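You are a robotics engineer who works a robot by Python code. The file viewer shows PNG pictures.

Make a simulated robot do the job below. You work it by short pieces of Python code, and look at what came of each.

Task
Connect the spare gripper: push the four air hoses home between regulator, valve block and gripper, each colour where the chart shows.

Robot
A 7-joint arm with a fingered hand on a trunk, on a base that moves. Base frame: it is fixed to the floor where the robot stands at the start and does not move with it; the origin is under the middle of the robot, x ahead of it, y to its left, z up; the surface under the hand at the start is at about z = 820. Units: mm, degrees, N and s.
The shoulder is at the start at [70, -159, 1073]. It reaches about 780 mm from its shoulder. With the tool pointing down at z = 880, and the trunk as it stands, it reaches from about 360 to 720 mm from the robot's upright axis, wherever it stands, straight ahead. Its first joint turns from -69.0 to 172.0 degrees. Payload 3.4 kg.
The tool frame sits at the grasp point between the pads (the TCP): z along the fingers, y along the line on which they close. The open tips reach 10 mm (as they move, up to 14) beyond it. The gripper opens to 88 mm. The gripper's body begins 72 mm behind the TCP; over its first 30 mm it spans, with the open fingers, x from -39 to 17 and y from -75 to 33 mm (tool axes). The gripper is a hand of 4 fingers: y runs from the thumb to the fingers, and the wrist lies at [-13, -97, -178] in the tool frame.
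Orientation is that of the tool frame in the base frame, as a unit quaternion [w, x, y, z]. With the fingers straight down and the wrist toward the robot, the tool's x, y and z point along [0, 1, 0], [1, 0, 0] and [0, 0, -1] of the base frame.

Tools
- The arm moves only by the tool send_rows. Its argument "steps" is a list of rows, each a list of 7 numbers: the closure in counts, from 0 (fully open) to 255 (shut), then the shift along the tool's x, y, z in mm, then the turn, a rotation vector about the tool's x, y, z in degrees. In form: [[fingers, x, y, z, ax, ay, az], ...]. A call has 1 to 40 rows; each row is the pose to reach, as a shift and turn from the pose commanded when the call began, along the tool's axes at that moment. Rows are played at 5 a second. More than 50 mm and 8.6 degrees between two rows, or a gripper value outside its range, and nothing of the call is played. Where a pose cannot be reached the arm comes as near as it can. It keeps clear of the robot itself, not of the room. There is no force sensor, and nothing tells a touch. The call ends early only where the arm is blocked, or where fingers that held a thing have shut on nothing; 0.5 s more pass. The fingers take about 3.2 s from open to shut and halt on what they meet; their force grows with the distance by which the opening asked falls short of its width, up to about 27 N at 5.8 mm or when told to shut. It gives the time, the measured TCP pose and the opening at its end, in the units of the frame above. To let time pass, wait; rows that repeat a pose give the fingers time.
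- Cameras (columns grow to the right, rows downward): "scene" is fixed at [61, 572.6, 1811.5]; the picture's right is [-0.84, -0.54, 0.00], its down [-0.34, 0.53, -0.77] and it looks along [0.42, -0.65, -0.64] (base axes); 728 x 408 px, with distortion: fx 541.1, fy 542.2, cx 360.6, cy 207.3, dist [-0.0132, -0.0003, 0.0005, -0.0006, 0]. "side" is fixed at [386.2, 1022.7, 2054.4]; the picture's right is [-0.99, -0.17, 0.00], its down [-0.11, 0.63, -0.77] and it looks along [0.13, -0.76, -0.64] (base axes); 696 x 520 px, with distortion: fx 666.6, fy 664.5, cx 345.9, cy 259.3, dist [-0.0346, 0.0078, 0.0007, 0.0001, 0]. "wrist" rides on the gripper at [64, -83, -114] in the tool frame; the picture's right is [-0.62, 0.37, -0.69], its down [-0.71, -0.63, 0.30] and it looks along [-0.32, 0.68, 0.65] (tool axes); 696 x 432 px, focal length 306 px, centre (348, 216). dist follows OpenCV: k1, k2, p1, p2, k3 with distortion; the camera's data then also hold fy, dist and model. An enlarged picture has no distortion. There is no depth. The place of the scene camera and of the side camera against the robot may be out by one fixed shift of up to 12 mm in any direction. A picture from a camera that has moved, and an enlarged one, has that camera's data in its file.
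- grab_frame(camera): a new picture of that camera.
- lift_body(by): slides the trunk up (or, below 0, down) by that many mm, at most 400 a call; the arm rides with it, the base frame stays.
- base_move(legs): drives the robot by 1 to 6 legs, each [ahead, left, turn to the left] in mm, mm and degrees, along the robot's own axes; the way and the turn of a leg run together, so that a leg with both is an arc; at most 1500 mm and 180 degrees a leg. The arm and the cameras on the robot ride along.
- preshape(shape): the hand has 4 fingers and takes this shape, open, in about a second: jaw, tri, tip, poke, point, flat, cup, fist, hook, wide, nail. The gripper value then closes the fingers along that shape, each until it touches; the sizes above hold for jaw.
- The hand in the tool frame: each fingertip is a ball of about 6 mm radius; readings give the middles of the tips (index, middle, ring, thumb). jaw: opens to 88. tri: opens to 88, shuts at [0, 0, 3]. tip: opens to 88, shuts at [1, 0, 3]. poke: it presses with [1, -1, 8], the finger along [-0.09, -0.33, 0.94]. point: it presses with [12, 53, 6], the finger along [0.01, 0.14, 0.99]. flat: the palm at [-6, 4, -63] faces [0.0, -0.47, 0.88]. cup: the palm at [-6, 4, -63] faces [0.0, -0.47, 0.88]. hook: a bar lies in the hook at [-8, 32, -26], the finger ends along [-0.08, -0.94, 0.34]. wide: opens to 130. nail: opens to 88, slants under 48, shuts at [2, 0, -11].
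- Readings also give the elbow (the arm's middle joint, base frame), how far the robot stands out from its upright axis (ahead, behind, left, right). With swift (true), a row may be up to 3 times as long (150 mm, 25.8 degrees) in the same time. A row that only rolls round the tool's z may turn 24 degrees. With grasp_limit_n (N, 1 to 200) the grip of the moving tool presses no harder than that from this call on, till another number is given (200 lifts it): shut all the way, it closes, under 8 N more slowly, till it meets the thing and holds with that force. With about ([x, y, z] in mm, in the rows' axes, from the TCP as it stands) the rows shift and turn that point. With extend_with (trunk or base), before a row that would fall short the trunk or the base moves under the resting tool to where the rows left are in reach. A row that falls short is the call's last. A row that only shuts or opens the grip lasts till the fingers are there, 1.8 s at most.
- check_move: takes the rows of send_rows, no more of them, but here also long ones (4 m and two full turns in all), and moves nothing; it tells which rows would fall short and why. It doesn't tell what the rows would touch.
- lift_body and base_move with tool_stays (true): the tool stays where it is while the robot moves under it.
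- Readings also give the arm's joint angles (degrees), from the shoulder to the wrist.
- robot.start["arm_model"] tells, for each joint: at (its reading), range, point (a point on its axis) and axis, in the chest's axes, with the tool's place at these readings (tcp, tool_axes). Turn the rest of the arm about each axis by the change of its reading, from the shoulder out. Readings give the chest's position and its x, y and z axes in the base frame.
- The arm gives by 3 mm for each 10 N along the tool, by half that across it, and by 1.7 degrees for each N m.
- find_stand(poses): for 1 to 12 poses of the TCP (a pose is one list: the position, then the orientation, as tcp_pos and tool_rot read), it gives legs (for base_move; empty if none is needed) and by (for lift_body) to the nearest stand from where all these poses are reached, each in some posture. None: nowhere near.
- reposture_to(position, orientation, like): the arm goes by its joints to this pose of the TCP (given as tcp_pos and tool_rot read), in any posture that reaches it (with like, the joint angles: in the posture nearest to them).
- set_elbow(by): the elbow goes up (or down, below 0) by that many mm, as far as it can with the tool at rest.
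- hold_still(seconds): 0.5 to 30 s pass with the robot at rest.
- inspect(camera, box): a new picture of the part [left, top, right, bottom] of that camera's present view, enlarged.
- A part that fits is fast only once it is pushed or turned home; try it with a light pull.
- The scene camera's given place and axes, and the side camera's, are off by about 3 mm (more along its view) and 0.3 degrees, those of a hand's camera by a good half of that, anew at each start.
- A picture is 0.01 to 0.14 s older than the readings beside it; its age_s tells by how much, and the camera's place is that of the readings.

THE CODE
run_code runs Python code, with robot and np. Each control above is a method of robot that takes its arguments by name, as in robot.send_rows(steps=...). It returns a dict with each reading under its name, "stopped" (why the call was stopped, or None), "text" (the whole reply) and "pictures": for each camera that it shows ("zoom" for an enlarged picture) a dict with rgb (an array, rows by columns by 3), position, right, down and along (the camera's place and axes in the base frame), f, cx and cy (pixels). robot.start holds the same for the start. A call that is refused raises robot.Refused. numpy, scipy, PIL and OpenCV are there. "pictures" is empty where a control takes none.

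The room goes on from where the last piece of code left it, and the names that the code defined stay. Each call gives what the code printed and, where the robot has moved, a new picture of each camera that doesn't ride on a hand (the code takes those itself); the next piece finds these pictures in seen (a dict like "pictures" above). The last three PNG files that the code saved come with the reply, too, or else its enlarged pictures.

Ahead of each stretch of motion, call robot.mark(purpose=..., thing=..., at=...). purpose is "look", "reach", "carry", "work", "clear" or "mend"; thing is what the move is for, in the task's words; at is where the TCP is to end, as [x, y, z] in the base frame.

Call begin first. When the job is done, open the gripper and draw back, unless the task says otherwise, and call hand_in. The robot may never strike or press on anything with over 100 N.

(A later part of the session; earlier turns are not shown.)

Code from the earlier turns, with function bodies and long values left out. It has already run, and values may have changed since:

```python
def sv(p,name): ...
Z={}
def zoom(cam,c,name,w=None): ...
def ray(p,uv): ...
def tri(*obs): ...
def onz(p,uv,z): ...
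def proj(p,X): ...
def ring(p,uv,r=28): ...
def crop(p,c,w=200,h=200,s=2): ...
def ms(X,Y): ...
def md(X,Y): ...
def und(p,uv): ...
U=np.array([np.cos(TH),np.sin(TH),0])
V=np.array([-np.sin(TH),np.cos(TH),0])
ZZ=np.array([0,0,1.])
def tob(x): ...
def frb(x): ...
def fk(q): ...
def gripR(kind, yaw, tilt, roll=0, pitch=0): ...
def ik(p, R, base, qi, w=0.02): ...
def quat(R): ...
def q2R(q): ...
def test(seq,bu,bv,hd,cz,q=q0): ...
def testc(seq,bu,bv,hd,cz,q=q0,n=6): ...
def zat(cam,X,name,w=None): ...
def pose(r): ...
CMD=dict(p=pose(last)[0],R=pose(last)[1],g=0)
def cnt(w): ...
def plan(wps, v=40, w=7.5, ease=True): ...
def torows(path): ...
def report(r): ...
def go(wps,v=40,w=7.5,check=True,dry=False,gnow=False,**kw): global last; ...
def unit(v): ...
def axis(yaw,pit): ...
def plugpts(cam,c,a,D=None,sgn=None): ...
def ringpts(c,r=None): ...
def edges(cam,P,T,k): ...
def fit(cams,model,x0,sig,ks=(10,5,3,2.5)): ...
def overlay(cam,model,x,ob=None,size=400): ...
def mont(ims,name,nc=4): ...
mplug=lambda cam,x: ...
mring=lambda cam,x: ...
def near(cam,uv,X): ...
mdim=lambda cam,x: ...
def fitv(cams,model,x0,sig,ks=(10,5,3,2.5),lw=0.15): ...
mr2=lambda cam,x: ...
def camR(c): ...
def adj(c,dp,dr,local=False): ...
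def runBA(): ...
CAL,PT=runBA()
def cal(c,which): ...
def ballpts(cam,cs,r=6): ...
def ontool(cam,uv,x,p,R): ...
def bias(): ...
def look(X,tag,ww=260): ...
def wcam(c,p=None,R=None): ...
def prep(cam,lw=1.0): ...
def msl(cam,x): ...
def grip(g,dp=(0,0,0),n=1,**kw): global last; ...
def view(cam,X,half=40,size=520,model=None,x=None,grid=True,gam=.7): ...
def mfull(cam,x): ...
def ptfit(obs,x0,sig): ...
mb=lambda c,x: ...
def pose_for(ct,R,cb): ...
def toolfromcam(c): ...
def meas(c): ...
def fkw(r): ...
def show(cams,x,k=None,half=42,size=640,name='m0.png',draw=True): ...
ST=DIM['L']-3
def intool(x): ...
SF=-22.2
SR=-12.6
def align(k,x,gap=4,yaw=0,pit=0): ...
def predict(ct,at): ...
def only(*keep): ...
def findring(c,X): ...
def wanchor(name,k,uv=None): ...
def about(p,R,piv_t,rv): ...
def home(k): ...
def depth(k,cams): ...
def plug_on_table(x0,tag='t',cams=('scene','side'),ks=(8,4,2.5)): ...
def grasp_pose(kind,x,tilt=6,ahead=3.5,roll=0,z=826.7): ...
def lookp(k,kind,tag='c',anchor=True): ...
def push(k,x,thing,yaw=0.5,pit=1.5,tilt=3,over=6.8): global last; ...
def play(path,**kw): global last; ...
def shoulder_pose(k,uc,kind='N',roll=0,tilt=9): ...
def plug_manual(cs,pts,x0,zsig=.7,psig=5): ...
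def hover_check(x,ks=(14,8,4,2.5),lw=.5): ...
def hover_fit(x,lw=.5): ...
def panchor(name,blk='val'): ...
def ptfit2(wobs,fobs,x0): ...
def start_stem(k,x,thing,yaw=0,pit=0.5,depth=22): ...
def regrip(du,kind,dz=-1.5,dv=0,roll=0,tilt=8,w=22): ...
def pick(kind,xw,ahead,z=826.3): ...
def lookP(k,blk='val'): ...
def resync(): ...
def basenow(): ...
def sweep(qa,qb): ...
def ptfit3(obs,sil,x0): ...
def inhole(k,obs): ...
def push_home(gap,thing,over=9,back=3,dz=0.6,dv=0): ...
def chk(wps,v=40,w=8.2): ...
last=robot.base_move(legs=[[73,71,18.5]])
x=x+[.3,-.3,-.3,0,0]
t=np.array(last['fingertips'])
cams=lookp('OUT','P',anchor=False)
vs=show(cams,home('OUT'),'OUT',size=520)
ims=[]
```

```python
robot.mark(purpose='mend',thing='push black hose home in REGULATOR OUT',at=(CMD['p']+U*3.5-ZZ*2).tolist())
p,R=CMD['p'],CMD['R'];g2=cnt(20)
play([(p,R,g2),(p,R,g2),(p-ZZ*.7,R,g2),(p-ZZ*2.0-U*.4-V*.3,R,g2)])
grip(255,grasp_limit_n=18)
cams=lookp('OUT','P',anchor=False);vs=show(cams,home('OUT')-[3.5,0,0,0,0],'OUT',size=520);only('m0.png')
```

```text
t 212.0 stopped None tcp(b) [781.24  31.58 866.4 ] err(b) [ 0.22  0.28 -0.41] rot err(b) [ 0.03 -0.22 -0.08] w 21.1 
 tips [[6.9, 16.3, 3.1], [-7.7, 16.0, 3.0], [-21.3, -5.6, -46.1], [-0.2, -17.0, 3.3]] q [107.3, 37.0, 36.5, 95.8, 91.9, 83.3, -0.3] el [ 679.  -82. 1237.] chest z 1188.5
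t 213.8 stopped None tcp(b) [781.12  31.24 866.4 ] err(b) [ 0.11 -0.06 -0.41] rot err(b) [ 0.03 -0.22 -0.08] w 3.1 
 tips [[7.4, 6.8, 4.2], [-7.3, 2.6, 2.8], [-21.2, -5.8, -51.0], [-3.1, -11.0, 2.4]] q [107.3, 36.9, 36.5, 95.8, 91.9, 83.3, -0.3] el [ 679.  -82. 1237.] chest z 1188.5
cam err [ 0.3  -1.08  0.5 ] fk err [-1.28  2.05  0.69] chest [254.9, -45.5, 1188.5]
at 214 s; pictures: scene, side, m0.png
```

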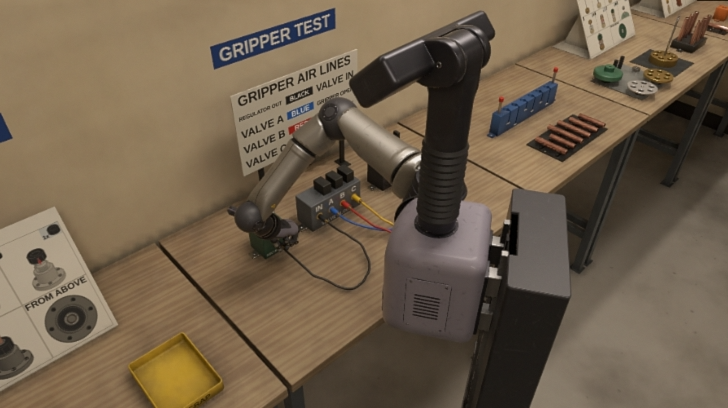

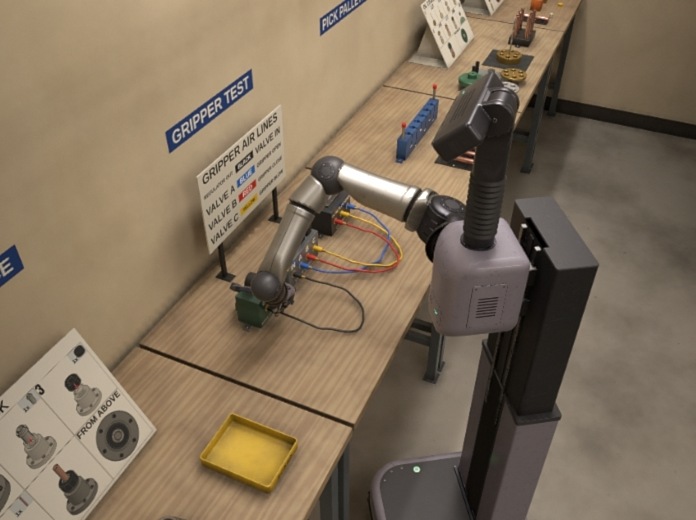

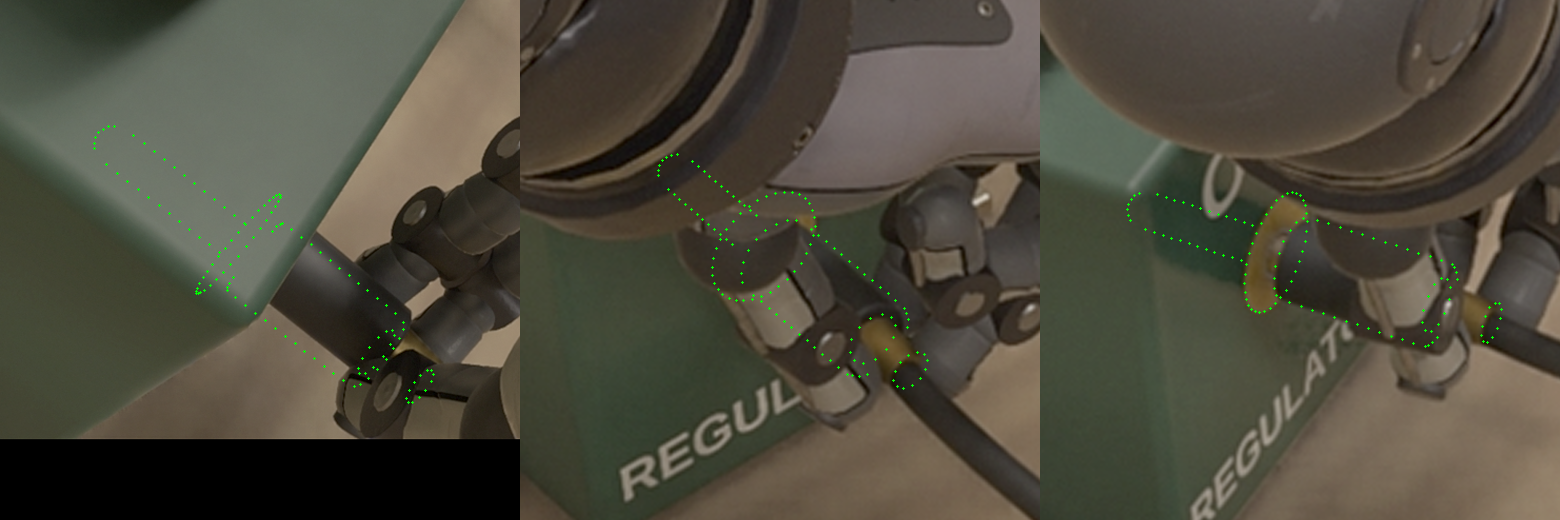

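```python
push_home(3.6,'push black hose home in REGULATOR OUT, light pull',over=10,dz=0)
cams=lookp('OUT','P',anchor=False);vs=show(cams,home('OUT'),'OUT',size=520);only('m0.png')
```

```text
t 216.1 stopped None tcp(b) [783.2   29.19 866.8 ] err(b) [ 1.58 -2.1  -0.01] rot err(b) [ 0.06 -0.34 -0.3 ] w 0.1 
 tips [[11.3, 4.0, 4.0], [-7.8, 1.8, 4.4], [-20.9, -3.3, -55.1], [-2.1, -12.3, 3.8]] q [107.3, 36.9, 36.4, 95.4, 92.0, 83.3, -0.5] el [ 679.  -82. 1237.] chest z 1187.7
cam err [ 3.1  -1.77 -0.45] fk err [ 1.38  0.12 -0.34] chest [256.2, -47.1, 1187.7]
at 216 s; pictures: scene, side, m0.png
```

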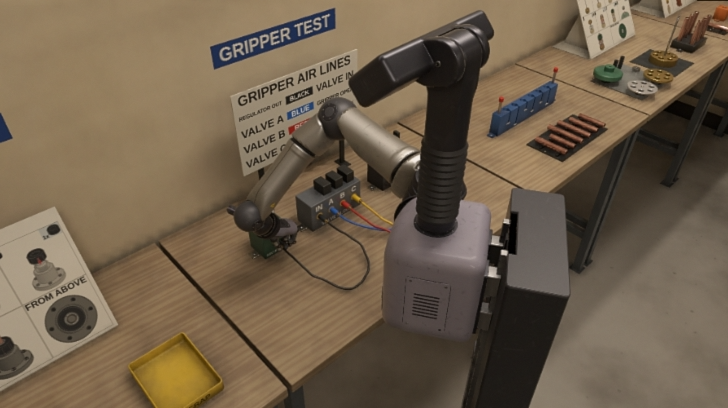

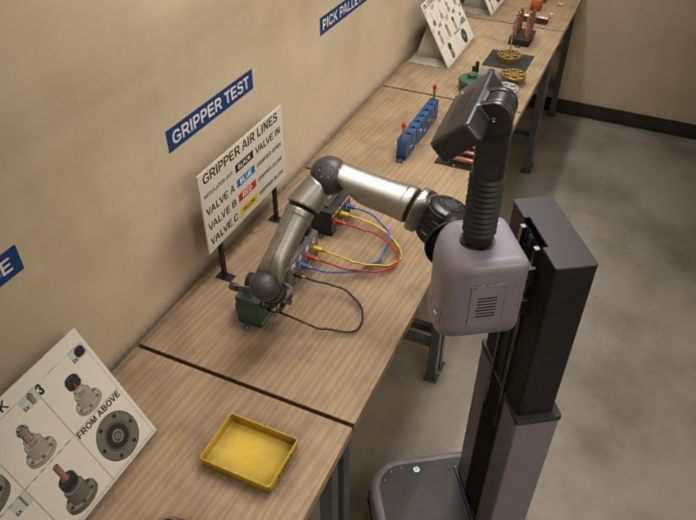

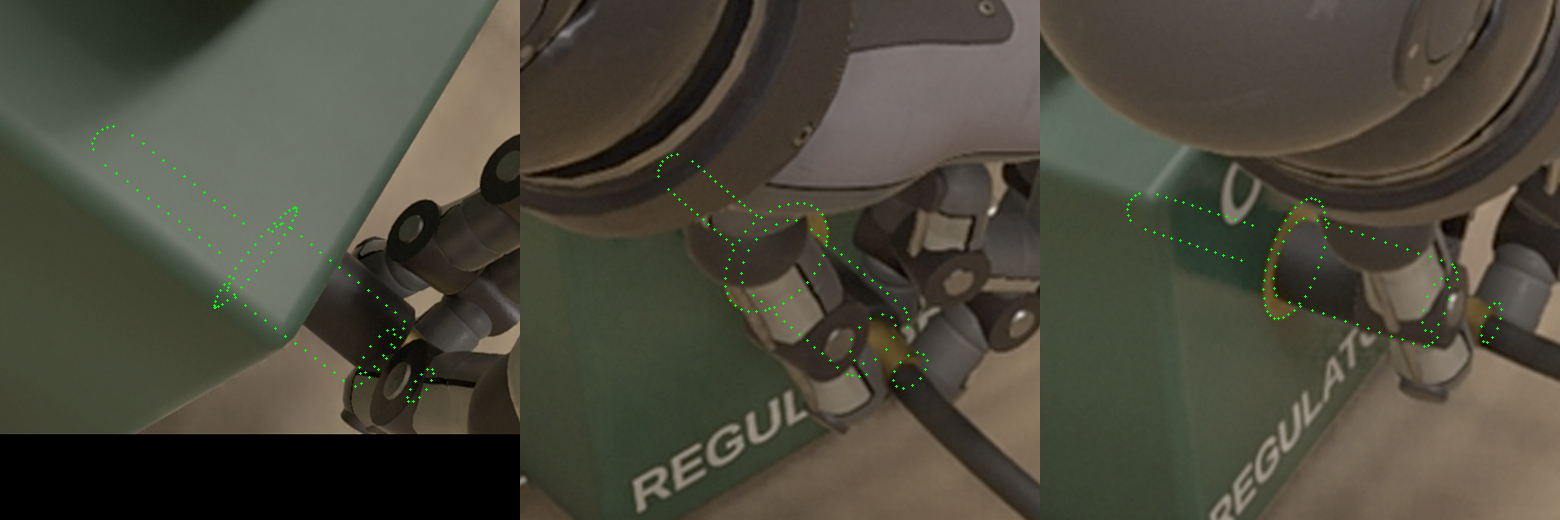

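```python
pe=frb([650,40,1010])
robot.mark(purpose='clear',thing='black hose at REGULATOR OUT',at=pe.tolist())
grip(cnt(24))
go([(CMD['p']+ZZ*30-U*4,CMD['R'],0,16),(pe,gripR('P',40,3),0,25)],gnow=True)
for cam,nm in (('scene','m0.png'),('side','m1.png')):
    ims=[]
    for k in ['OUT','IN','A','B','C','CLOSE','BLOW','OPEN']:
        n=('s_' if cam=='scene' else 'd_')+'f';zat(cam,PT[k],n)
        ims.append(view(cal(Z[n],n),PT[k]-U*14,30,400,lambda c,x:(mplug(c,x)[0][np.isin(mplug(c,x)[2],(0,2))],),home(k))['rgb'])
    mont(ims,nm)
sv(robot.grab_frame(camera='wrist')['pictures']['wrist'],'w.png');only('m0.png','m1.png','w.png')
```

```text
t 217.0 stopped None tcp(b) [781.87  30.71 866.3 ] err(b) [ 0.26 -0.58 -0.51] rot err(b) [ 0.03 -0.22 -0.08] w 24.7 
 tips [[6.6, 19.1, 3.3], [-8.3, 18.1, 2.6], [-19.9, -5.8, -47.4], [0.3, -20.0, 1.9]] q [107.3, 36.8, 36.4, 95.6, 92.0, 83.3, -0.4] el [ 679.  -82. 1237.] chest z 1188.3
t 219.6 stopped None tcp(b) [ 648.36   38.9  1009.9 ] err(b) [-1.64 -1.1  -0.1 ] rot err(b) [-0.15 -0.14 -0.05] w 82.1 
 tips [[6.2, 48.1, 3.2], [-8.5, 49.9, 3.2], [-20.1, -6.7, -46.7], [-0.5, -49.4, 1.7]] q [137.5, 45.7, 41.1, 141.6, 89.5, 94.7, -14.4] el [ 633. -149. 1327.] chest z 1189.1
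at 220 s; pictures: scene, side, m0.png, m1.png, w.png
```

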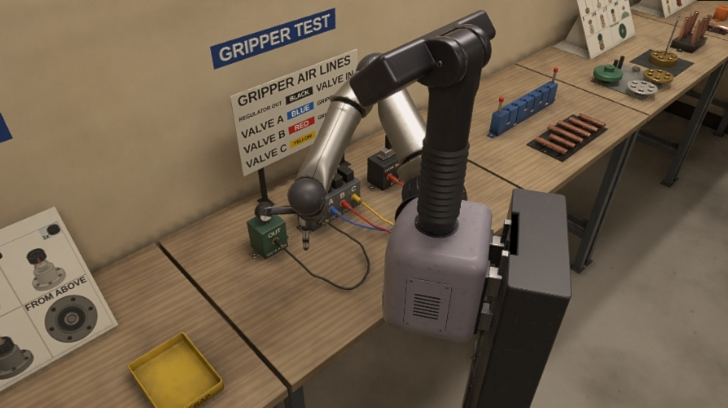

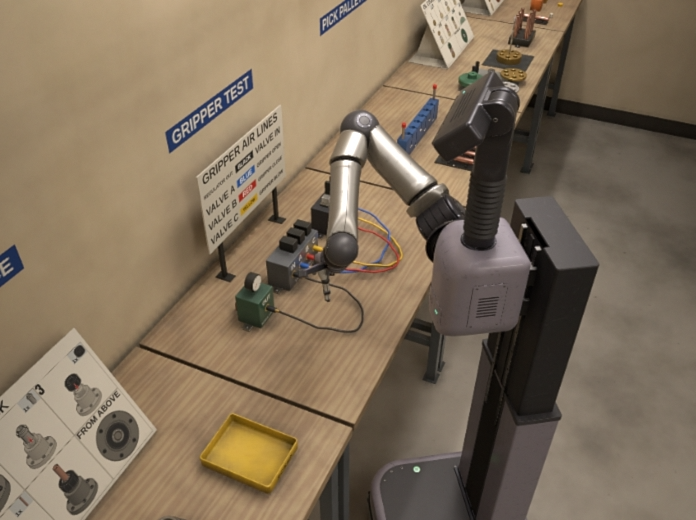

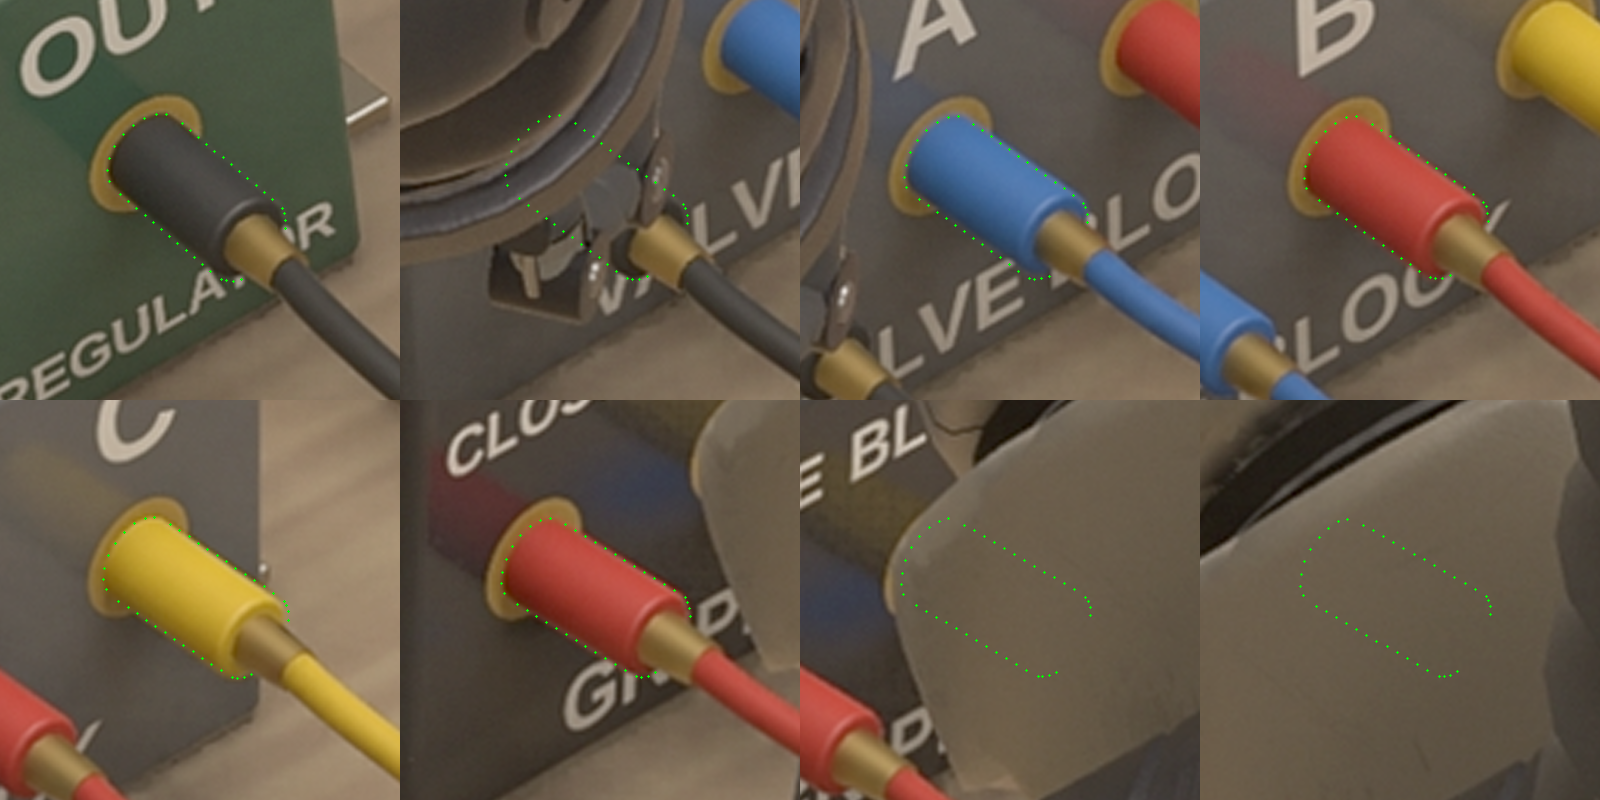

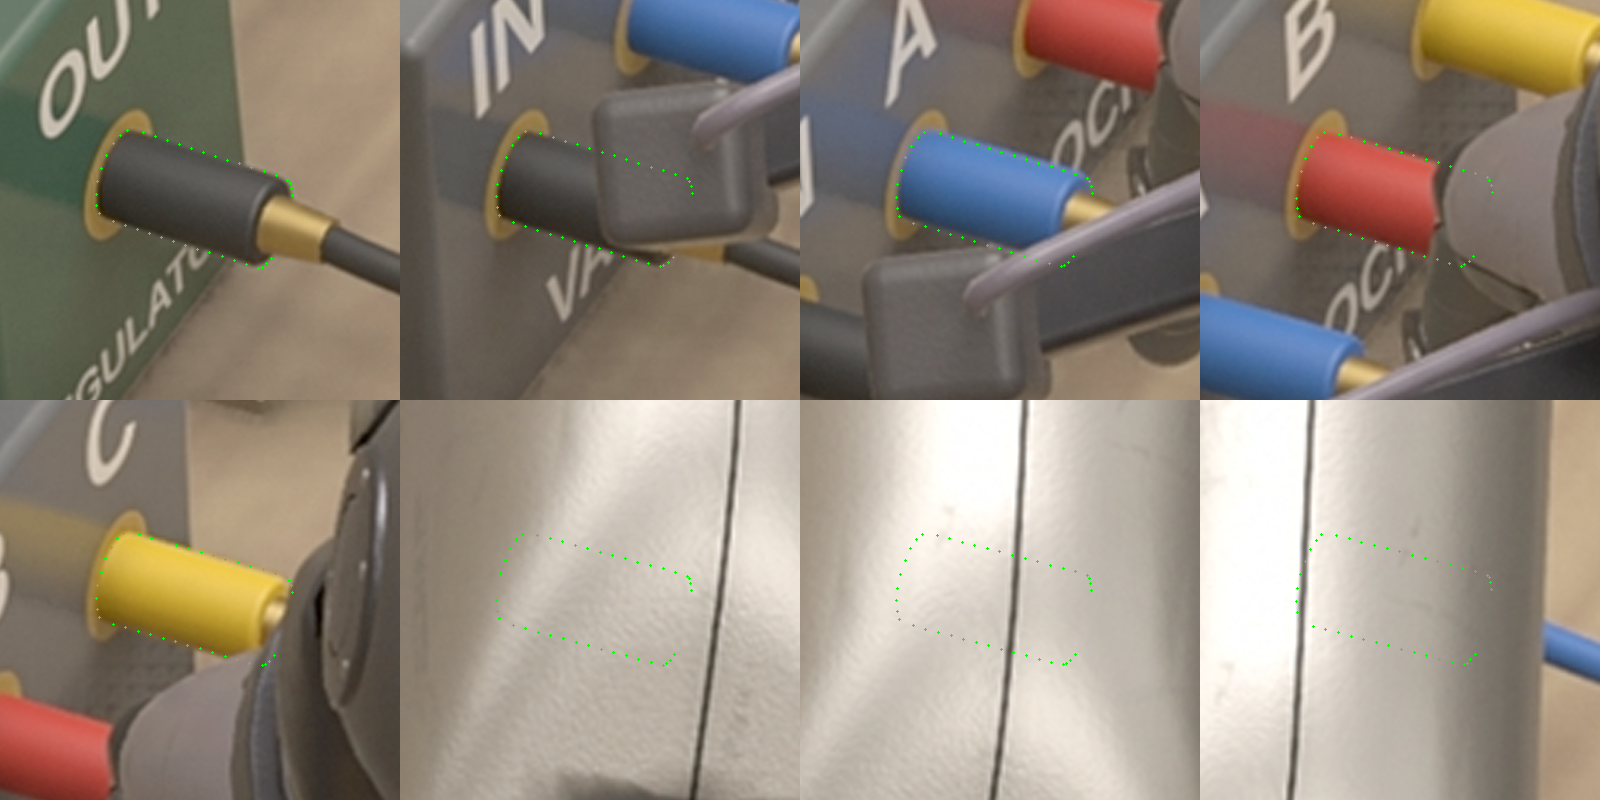

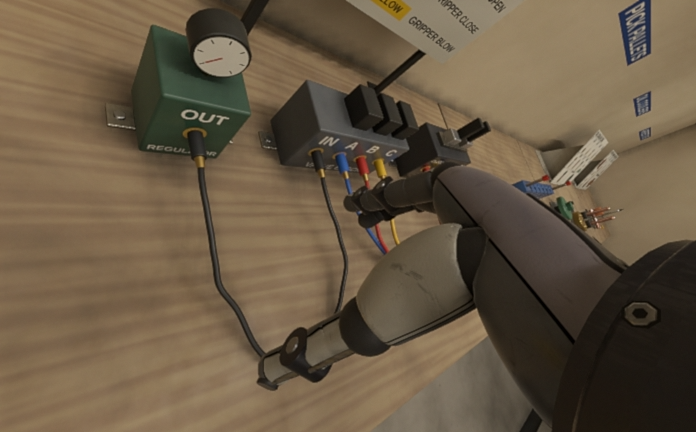

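Request:
hand_in()

```text
Handed in.
```

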